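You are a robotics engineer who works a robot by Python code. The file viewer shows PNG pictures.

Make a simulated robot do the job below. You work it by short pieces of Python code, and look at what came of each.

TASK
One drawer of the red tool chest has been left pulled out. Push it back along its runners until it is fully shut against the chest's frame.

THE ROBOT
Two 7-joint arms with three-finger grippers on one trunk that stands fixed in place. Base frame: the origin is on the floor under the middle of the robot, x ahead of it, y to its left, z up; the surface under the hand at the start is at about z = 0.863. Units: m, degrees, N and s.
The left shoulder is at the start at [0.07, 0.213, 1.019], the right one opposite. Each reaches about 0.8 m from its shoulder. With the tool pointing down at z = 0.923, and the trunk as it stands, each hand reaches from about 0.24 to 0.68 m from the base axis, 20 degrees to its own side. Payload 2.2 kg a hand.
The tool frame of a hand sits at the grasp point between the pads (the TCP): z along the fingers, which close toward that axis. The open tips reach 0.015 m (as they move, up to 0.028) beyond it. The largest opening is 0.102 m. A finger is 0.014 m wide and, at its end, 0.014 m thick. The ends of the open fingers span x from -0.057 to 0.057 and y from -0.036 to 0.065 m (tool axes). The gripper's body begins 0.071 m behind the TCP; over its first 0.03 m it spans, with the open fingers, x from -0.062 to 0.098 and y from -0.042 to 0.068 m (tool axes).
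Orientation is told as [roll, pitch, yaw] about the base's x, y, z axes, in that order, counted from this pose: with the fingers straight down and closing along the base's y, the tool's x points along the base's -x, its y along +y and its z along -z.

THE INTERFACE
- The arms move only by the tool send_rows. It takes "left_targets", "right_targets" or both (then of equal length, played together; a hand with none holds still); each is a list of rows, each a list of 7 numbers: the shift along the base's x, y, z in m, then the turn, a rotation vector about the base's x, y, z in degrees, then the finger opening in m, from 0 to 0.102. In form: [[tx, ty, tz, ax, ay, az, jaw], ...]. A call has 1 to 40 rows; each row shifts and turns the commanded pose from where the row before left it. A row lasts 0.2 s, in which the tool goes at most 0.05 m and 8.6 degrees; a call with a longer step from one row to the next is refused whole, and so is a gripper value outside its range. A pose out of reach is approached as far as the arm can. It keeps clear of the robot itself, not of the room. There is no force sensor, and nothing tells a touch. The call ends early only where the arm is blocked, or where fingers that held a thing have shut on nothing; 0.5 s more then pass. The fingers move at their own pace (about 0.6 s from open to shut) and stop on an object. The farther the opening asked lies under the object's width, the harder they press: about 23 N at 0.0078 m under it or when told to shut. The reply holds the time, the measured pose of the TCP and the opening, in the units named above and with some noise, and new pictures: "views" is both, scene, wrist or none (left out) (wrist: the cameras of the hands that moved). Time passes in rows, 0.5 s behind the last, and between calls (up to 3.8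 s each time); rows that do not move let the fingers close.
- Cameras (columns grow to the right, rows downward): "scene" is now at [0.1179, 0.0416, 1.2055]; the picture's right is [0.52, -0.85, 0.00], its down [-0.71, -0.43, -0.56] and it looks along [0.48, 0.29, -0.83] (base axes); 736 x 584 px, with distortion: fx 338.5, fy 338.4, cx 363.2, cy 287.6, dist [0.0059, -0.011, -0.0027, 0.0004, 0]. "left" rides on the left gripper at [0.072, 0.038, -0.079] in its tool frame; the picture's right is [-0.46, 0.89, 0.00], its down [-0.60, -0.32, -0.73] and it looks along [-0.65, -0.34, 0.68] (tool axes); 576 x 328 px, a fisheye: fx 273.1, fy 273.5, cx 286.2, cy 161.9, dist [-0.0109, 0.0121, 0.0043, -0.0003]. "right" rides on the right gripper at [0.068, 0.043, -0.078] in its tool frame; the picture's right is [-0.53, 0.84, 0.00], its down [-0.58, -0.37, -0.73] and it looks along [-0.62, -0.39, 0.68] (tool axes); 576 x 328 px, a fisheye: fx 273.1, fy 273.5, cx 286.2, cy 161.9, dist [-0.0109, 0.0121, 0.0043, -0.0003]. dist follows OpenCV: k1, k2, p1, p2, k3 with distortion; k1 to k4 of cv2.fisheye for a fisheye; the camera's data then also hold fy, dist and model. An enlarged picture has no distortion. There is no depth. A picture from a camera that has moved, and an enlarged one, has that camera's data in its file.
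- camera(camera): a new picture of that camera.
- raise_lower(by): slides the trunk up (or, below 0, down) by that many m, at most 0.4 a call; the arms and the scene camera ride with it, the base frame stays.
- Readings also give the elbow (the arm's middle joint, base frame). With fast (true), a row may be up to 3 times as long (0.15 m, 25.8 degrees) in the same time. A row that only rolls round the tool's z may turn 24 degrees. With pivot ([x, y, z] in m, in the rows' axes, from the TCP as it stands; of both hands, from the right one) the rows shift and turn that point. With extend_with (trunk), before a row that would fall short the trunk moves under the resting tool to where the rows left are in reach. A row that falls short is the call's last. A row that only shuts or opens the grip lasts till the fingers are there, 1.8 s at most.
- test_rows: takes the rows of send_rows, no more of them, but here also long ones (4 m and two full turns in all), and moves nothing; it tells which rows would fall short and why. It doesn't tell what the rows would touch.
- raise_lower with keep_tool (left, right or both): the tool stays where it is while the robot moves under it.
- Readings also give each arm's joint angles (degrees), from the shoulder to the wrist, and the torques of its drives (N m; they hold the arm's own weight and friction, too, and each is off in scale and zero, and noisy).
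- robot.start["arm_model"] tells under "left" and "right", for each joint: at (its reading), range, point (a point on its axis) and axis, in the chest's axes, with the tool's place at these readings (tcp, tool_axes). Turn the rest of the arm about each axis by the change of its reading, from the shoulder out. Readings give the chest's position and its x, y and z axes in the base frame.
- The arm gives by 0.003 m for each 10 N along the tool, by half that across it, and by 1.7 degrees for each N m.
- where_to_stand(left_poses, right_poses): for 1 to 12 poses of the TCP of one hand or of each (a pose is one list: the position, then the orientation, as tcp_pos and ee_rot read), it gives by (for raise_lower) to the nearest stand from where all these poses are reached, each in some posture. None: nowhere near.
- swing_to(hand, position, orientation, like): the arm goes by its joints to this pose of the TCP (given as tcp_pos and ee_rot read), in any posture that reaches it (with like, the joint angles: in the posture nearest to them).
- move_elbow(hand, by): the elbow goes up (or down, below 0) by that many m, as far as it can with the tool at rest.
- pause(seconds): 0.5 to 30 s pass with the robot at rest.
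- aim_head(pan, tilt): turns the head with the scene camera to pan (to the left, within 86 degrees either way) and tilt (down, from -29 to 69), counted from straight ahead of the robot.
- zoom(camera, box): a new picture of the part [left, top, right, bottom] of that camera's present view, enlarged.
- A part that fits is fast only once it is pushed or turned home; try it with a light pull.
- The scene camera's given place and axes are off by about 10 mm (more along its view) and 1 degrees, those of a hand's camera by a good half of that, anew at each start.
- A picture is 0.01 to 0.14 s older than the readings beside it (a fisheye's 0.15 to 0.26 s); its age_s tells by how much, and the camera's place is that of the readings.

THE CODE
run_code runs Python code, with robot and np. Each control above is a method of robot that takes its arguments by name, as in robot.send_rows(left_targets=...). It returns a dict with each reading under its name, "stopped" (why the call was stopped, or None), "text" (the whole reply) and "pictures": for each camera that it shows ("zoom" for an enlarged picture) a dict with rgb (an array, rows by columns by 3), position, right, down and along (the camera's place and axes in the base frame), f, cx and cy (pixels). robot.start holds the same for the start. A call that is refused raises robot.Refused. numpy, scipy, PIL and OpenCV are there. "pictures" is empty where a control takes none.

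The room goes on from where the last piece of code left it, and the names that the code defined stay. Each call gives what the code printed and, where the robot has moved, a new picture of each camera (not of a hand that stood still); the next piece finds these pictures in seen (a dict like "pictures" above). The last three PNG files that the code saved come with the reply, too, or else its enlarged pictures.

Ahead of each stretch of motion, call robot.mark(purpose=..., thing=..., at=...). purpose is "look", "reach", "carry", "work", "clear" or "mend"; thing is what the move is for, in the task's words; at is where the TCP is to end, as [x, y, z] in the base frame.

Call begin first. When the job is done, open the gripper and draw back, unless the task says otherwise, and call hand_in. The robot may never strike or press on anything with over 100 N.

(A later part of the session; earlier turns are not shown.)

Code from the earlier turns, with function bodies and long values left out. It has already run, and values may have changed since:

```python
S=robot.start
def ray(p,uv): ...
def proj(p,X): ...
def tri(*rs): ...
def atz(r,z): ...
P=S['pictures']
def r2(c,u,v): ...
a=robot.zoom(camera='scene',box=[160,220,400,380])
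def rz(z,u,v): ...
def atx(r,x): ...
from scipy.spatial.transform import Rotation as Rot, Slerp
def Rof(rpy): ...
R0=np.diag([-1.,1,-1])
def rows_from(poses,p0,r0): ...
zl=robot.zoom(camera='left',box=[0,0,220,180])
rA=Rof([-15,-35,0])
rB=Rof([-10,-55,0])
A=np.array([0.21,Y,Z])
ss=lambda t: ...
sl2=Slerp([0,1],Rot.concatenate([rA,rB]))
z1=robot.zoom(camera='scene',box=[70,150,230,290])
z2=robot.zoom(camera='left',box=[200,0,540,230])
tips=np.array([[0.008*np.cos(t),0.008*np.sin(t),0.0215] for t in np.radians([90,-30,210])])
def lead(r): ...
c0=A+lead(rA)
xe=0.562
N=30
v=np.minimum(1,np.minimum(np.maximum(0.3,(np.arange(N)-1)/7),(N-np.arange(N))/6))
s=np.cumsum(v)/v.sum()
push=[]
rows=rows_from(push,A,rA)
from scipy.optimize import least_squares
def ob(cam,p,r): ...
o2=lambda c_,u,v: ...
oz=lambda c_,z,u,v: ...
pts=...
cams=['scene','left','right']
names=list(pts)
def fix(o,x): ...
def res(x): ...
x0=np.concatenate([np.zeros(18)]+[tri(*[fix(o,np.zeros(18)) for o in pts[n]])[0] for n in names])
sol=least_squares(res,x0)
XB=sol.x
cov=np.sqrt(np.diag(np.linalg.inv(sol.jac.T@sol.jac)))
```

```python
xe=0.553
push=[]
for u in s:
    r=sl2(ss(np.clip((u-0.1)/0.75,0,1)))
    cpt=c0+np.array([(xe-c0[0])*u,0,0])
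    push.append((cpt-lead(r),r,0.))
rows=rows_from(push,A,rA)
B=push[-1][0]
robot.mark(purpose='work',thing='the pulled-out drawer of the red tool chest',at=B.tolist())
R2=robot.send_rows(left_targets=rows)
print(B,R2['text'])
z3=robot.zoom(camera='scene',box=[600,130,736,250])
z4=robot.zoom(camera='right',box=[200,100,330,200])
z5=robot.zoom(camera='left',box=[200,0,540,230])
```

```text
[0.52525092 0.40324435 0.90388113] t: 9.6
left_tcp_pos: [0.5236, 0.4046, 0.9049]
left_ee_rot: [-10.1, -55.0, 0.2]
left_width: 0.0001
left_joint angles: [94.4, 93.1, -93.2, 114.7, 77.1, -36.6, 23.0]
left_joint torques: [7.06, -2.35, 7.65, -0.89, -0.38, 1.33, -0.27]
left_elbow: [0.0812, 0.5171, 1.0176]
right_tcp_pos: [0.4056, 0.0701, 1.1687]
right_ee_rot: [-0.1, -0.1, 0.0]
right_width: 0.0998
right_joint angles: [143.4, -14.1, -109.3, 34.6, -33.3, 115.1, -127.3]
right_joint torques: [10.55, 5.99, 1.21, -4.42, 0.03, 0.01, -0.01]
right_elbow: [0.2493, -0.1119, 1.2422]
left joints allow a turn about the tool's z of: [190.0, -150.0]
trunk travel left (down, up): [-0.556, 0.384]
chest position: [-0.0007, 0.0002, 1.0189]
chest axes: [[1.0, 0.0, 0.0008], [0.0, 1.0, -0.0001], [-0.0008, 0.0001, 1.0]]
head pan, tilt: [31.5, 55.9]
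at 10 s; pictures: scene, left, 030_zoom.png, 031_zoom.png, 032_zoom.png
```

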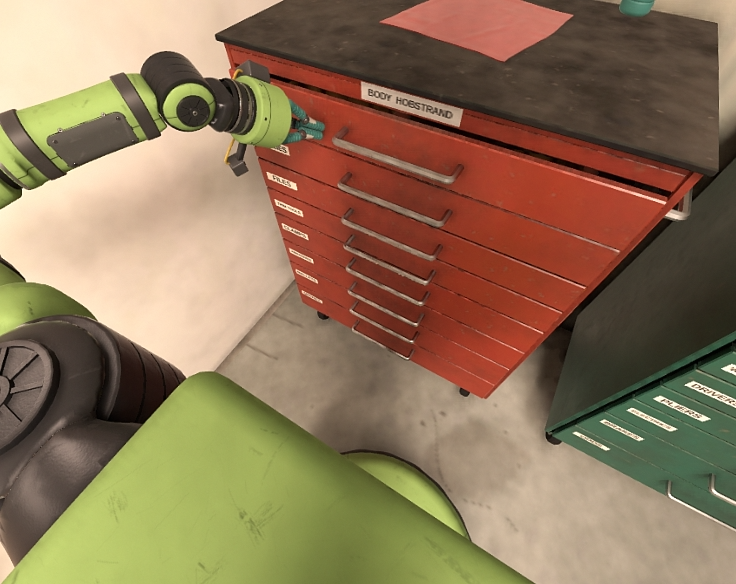

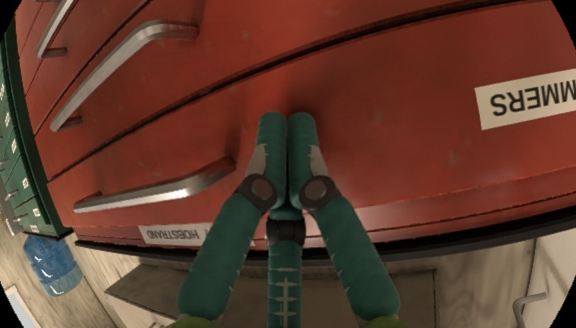

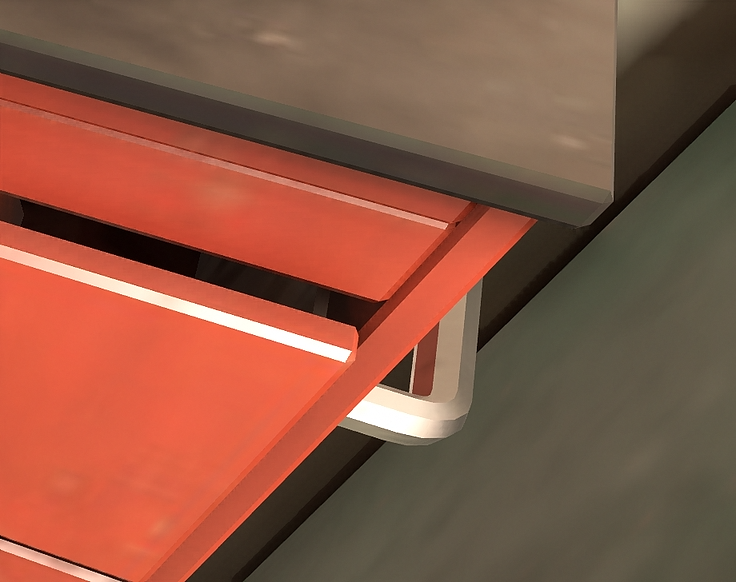

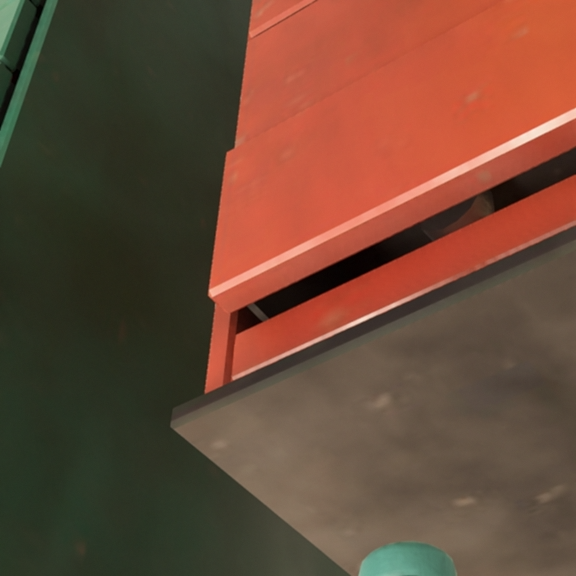

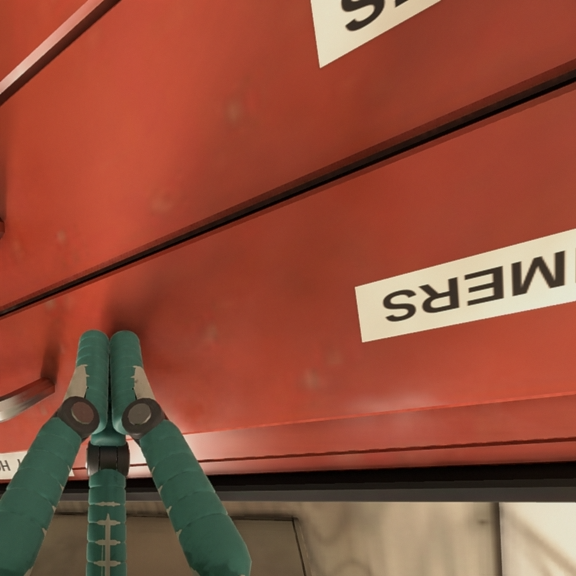

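```python
def aty(r,y):
    o,d=r;return (o+d*(y-o[1])/d[1]).round(4)
fz=lambda c_,z,u,v: fix(oz(c_,z,u,v),XB)
nz=lambda r:(r[0],r[1]/np.linalg.norm(r[1]))
print('drawer corner',tri(nz(fz('scene',z3,347,362)),nz(fz('right',z4,209,291))))
print('rail corner',tri(nz(fz('scene',z3,386,299)),nz(fz('right',z4,237,334))))
print('rail top corner',tri(nz(fz('scene',z3,447,230)),nz(fz('right',z4,233,376))))
z6=robot.zoom(camera='scene',box=[320,110,480,270])
```

```text
drawer corner (array([ 0.556 , -0.0991,  0.9393]), [np.float64(0.0022), np.float64(0.0022)])
rail corner (array([ 0.5764, -0.1017,  0.9444]), [np.float64(0.0013), np.float64(0.0013)])
rail top corner (array([ 0.5771, -0.1016,  0.9646]), [np.float64(0.0018), np.float64(0.0018)])
at 10 s; pictures: 034_zoom.png
```

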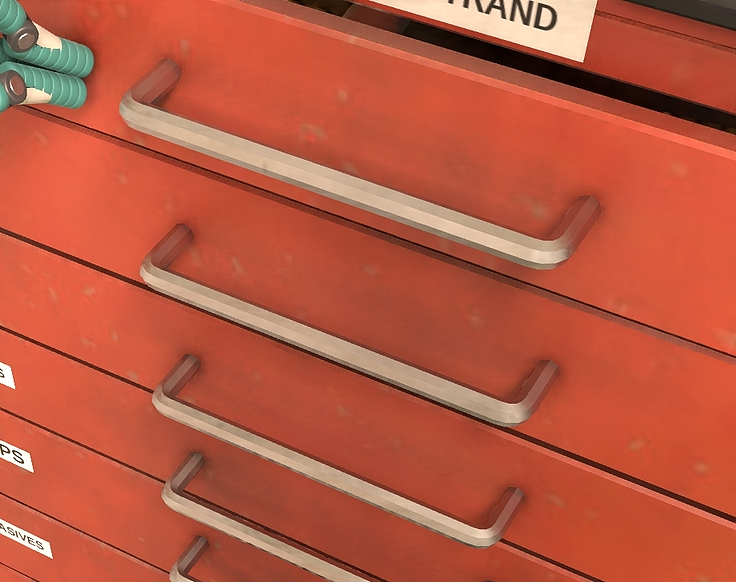

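```python
def hpos(z,l,r,L=0.1916):
    (o,d1),(o_,d2)=nz(fz('scene',z,*l)),nz(fz('scene',z,*r))
    t=np.linalg.lstsq(np.stack([d1,-d2],1),np.array([0,L,0]),rcond=None)[0]
    return (o+t[0]*d1).round(4),(o+t[1]*d2).round(4)
H=[((131,109),(551,254)),((149,269),(514,414)),((161,399),(484,538))]
for l,r in H: print(hpos(z6,l,r),aty(nz(fz('scene',z6,*l)),0.3406))
print(aty(nz(fz('scene',z6,170,494)),0.3406),aty(nz(fz('scene',z6,177,574)),0.3406))
z7=robot.zoom(camera='scene',box=[570,190,690,310])
z8=robot.zoom(camera='left',box=[10,100,130,260])
z9=robot.zoom(camera='right',box=[220,70,310,160])
```

```text
(array([0.5074, 0.3379, 0.9103]), array([0.5074, 0.1463, 0.9103])) [0.511  0.3406 0.9075]
(array([0.51  , 0.338 , 0.8246]), array([0.5093, 0.1464, 0.8239])) [0.5135 0.3406 0.8211]
(array([0.511 , 0.3385, 0.7368]), array([0.5106, 0.1469, 0.7365])) [0.5138 0.3406 0.7334]
[0.5142 0.3406 0.6545] [0.514  0.3406 0.5759]
at 10 s; pictures: 035_zoom.png, 036_zoom.png, 037_zoom.png
```

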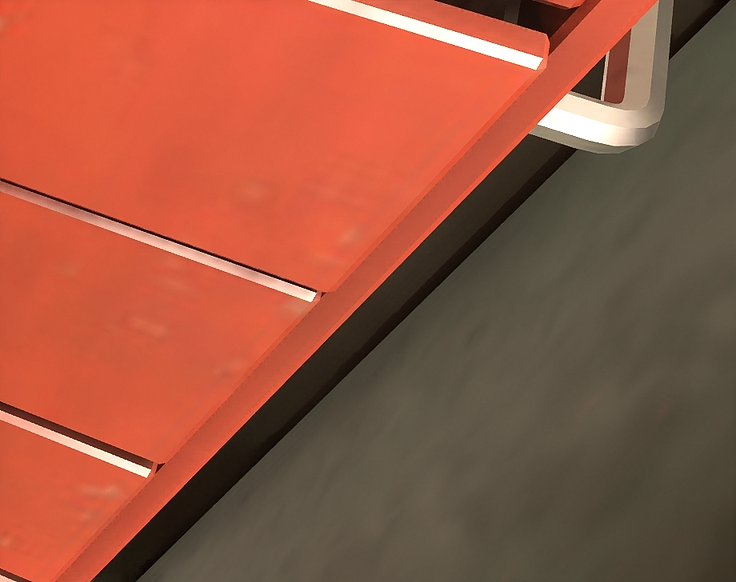

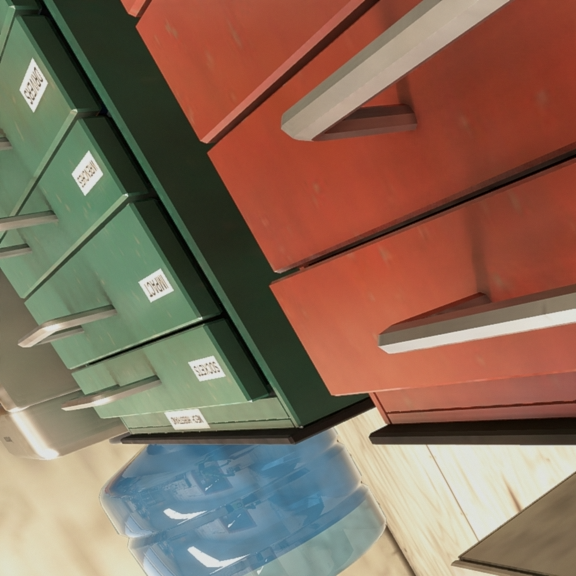

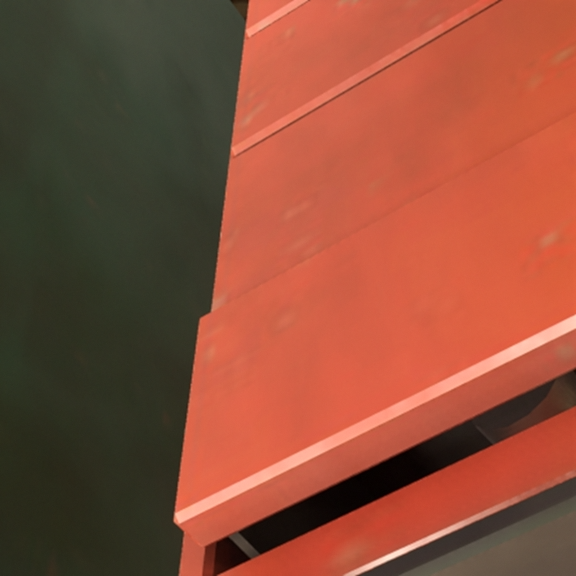

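```python
for uv in [(208,152),(276,272),(271,284),(332,395)]: print('L',aty(nz(fz('left',z8,*uv)),-0.1))
for uv in [(231,154),(212,311),(200,318),(174,518)]: print('R',aty(nz(fz('right',z9,*uv)),-0.1))
AM=S['arm_model']['left']
def fk(q):
    Rm=np.eye(3);t=np.zeros(3);ax=[];pt=[]
    for i in range(7):
        a_=Rm@np.array(AM['axis'][i]);p_=Rm@np.array(AM['point'][i])+t
        ax.append(a_);pt.append(p_)
        Q=Rot.from_rotvec(a_*np.radians(q[i]-AM['at'][i])).as_matrix()
        Rm=Q@Rm;t=Q@(t-p_)+p_
    tcp=Rm@np.array(AM['tcp'])+t
    return tcp,np.array([np.cross(a_,tcp-p_) for a_,p_ in zip(ax,pt)])
print(fk(R2['left_joint angles']))
```

```text
L [ 0.5563 -0.1     0.7711]
L [ 0.5569 -0.1     0.8542]
L [ 0.5522 -0.1     0.8609]
L [ 0.5518 -0.1     0.944 ]
R [ 0.5572 -0.1     0.7695]
R [ 0.5587 -0.1     0.8523]
R [ 0.5542 -0.1     0.8606]
R [ 0.5556 -0.1     0.9428]
(array([ 0.52420052,  0.40315966, -0.11514272]), array([[ 1.15142725e-01,  0.00000000e+00,  4.54200518e-01],
       [-1.89301195e-01,  4.44025768e-01, -1.45742406e-02],
       [ 1.14215558e-01,  8.08667105e-03,  4.63737849e-01],
       [-1.12458548e-01, -4.39220835e-01, -1.08553438e-03],
       [-4.51130979e-02, -1.15512091e-01, -2.90391097e-02],
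       [ 1.00739992e-01, -8.19835471e-02,  1.69437633e-01],
       [-2.91540524e-05,  2.53261000e-05, -4.95537737e-05]]))
at 10 s; pictures: none, as the robot has not moved
```

```python
B2=B+[0.0075,0,0]
robot.mark(purpose='work',thing='the pulled-out drawer of the red tool chest',at=B2.tolist())
R3=robot.send_rows(left_targets=[[d,0,0,0,0,0,0] for d in (0.002,0.0025,0.002,0.001)])
print(B2,R3['text'])
J=fk(R3['left_joint angles'])[1]
print('dF',np.linalg.lstsq(J,np.array(R3['left_joint torques'])-R2['left_joint torques'],rcond=None)[0])
z7b=robot.zoom(camera='scene',box=[570,190,690,310])
z8b=robot.zoom(camera='left',box=[10,100,130,260])
z9b=robot.zoom(camera='right',box=[220,70,310,160])
```

```text
[0.53275092 0.40324435 0.90388113] t: 10.7
left_tcp_pos: [0.5261, 0.4055, 0.9042]
left_ee_rot: [-10.1, -54.7, 0.0]
left_width: 0.0001
left_joint angles: [94.3, 92.0, -93.0, 113.4, 77.9, -37.0, 22.4]
left_joint torques: [9.24, -3.39, 9.82, -2.26, -1.03, 2.31, -0.2]
left_elbow: [0.0866, 0.5162, 1.0209]
right_tcp_pos: [0.4042, 0.0689, 1.17]
right_ee_rot: [-0.1, -0.2, 0.0]
right_width: 0.0998
right_joint angles: [143.4, -14.1, -109.3, 34.5, -33.3, 115.1, -127.3]
right_joint torques: [10.83, 6.45, 1.31, -4.81, 0.02, -0.01, -0.05]
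right_elbow: [0.2493, -0.1119, 1.2422]
left joints allow a turn about the tool's z of: [190.0, -150.0]
trunk travel left (down, up): [-0.556, 0.384]
chest position: [-0.0015, 0.0012, 1.0192]
chest axes: [[1.0, 0.0, 0.0026], [0.0, 1.0, 0.0], [-0.0026, 0.0, 1.0]]
head pan, tilt: [31.5, 55.9]
dF [7.76582659 1.15277724 2.69551414]
at 11 s; pictures: scene, left, 039_zoom.png, 040_zoom.png, 041_zoom.png
```

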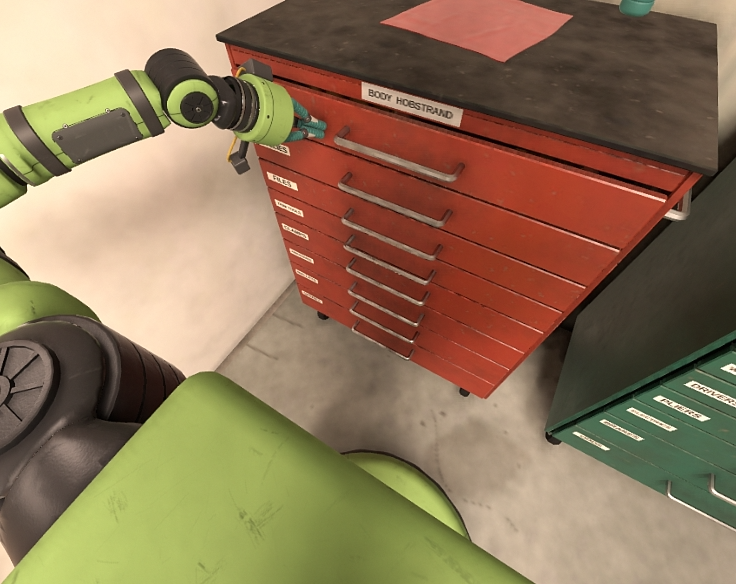

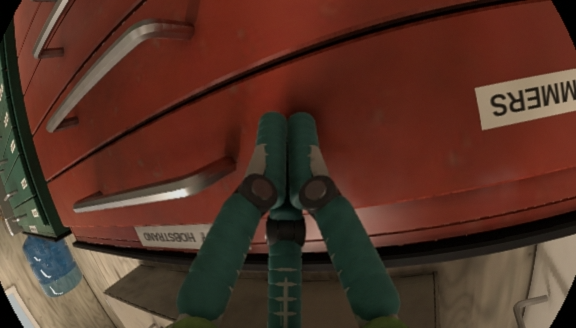

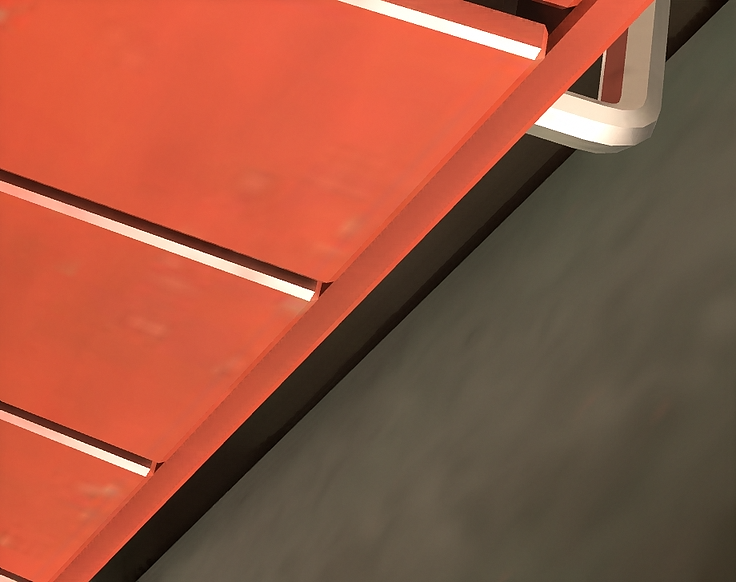

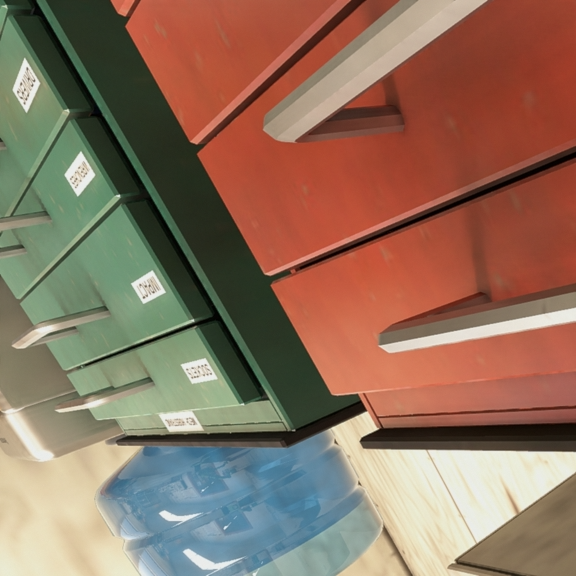

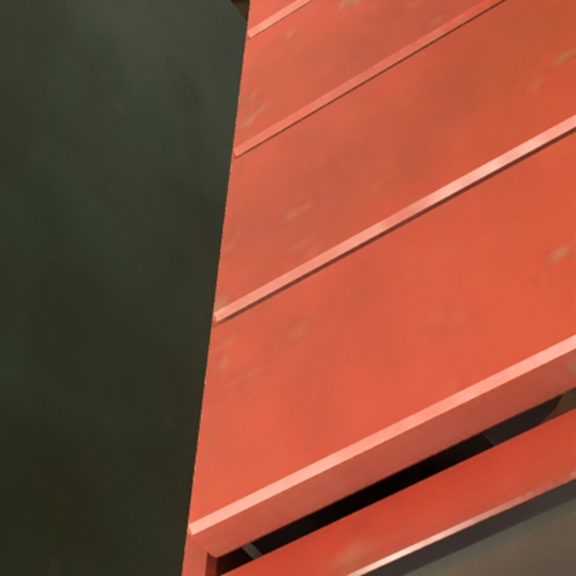

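```python
rows=[[-0.006,0,0,0,0,0,0],[-0.016,0,0.004,0,0,0,0],[-0.026,0,0.009,0,0,0,0],[-0.03,0,0.013,0,0,0,0.1],[-0.028,0,0.013,0,0,0,0.1],[-0.018,0,0.008,0,0,0,0.1],[-0.007,0,0.003,0,0,0,0.1]]
E=B2+np.array(rows)[:,:3].sum(0)
t=robot.test_rows(left_targets=rows)['text'];print(t)
if 'every row is in reach' in t:
    robot.mark(purpose='clear',thing='the shut drawer of the red tool chest',at=E.tolist())
    R4=robot.send_rows(left_targets=rows);print(R4['text'])
    robot.zoom(camera='scene',box=[570,190,690,310]);robot.zoom(camera='right',box=[220,70,310,160])
```

```text
every row is in reach
t: 12.5
left_tcp_pos: [0.4013, 0.4053, 0.952]
left_ee_rot: [-10.0, -54.9, -0.1]
left_width: 0.0976
left_joint angles: [102.7, 116.2, -85.8, 133.1, 91.2, -49.8, 13.5]
left_joint torques: [2.7, -2.23, 6.45, -1.03, -0.18, 0.97, -0.27]
left_elbow: [-0.0363, 0.4976, 0.9951]
right_tcp_pos: [0.4073, 0.0693, 1.1691]
right_ee_rot: [0.1, 0.0, 0.0]
right_width: 0.0998
right_joint angles: [143.4, -14.1, -109.3, 34.5, -33.3, 115.1, -127.3]
right_joint torques: [11.52, 6.93, 1.7, -4.11, -0.02, -0.05, 0.01]
right_elbow: [0.2493, -0.1119, 1.2422]
left joints allow a turn about the tool's z of: [180.0, -150.0]
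trunk travel left (down, up): [-0.556, 0.384]
chest position: [-0.0005, 0.001, 1.019]
chest axes: [[1.0, 0.0, 0.0001], [0.0, 1.0, 0.0001], [-0.0001, -0.0001, 1.0]]
head pan, tilt: [31.5, 55.9]
at 12 s; pictures: scene, left, 045_zoom.png, 046_zoom.png
```

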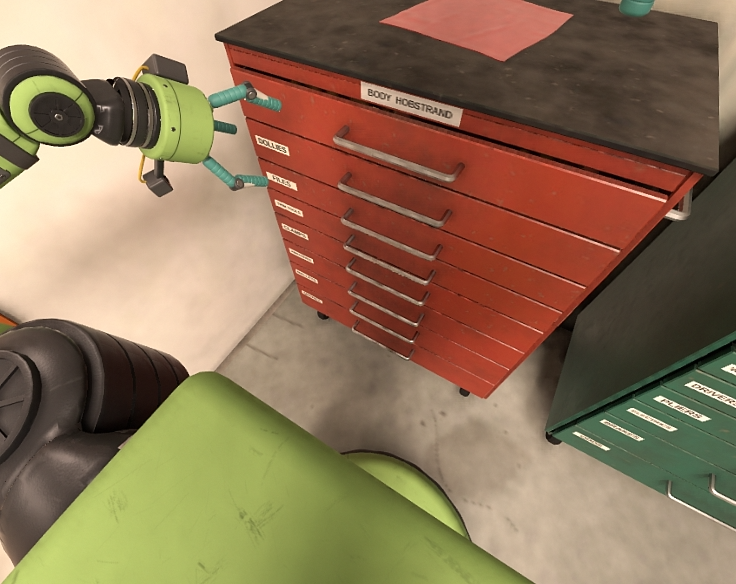

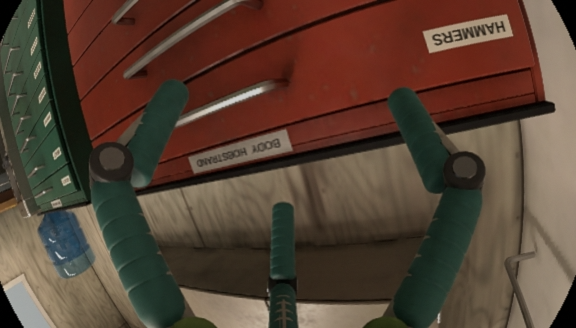

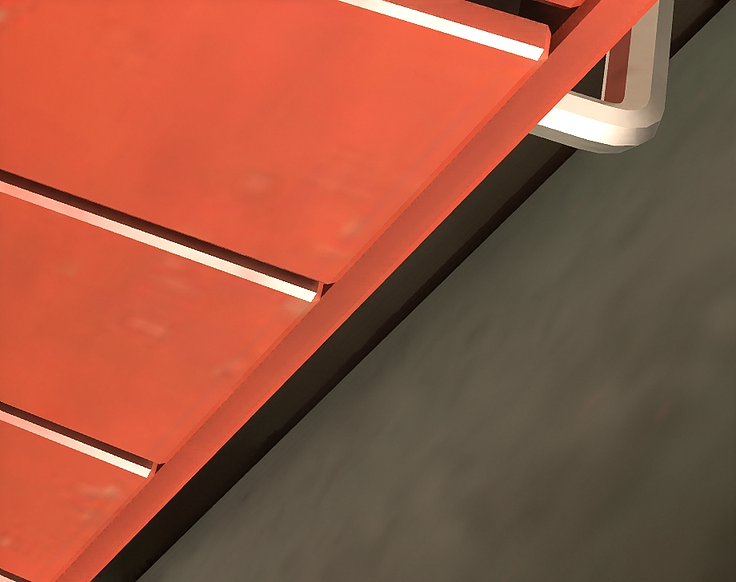

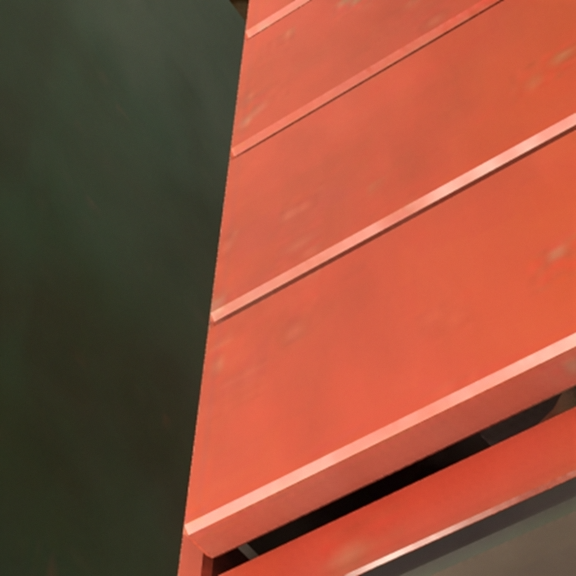

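Request:
hand_in()

```text
Handed in.
```

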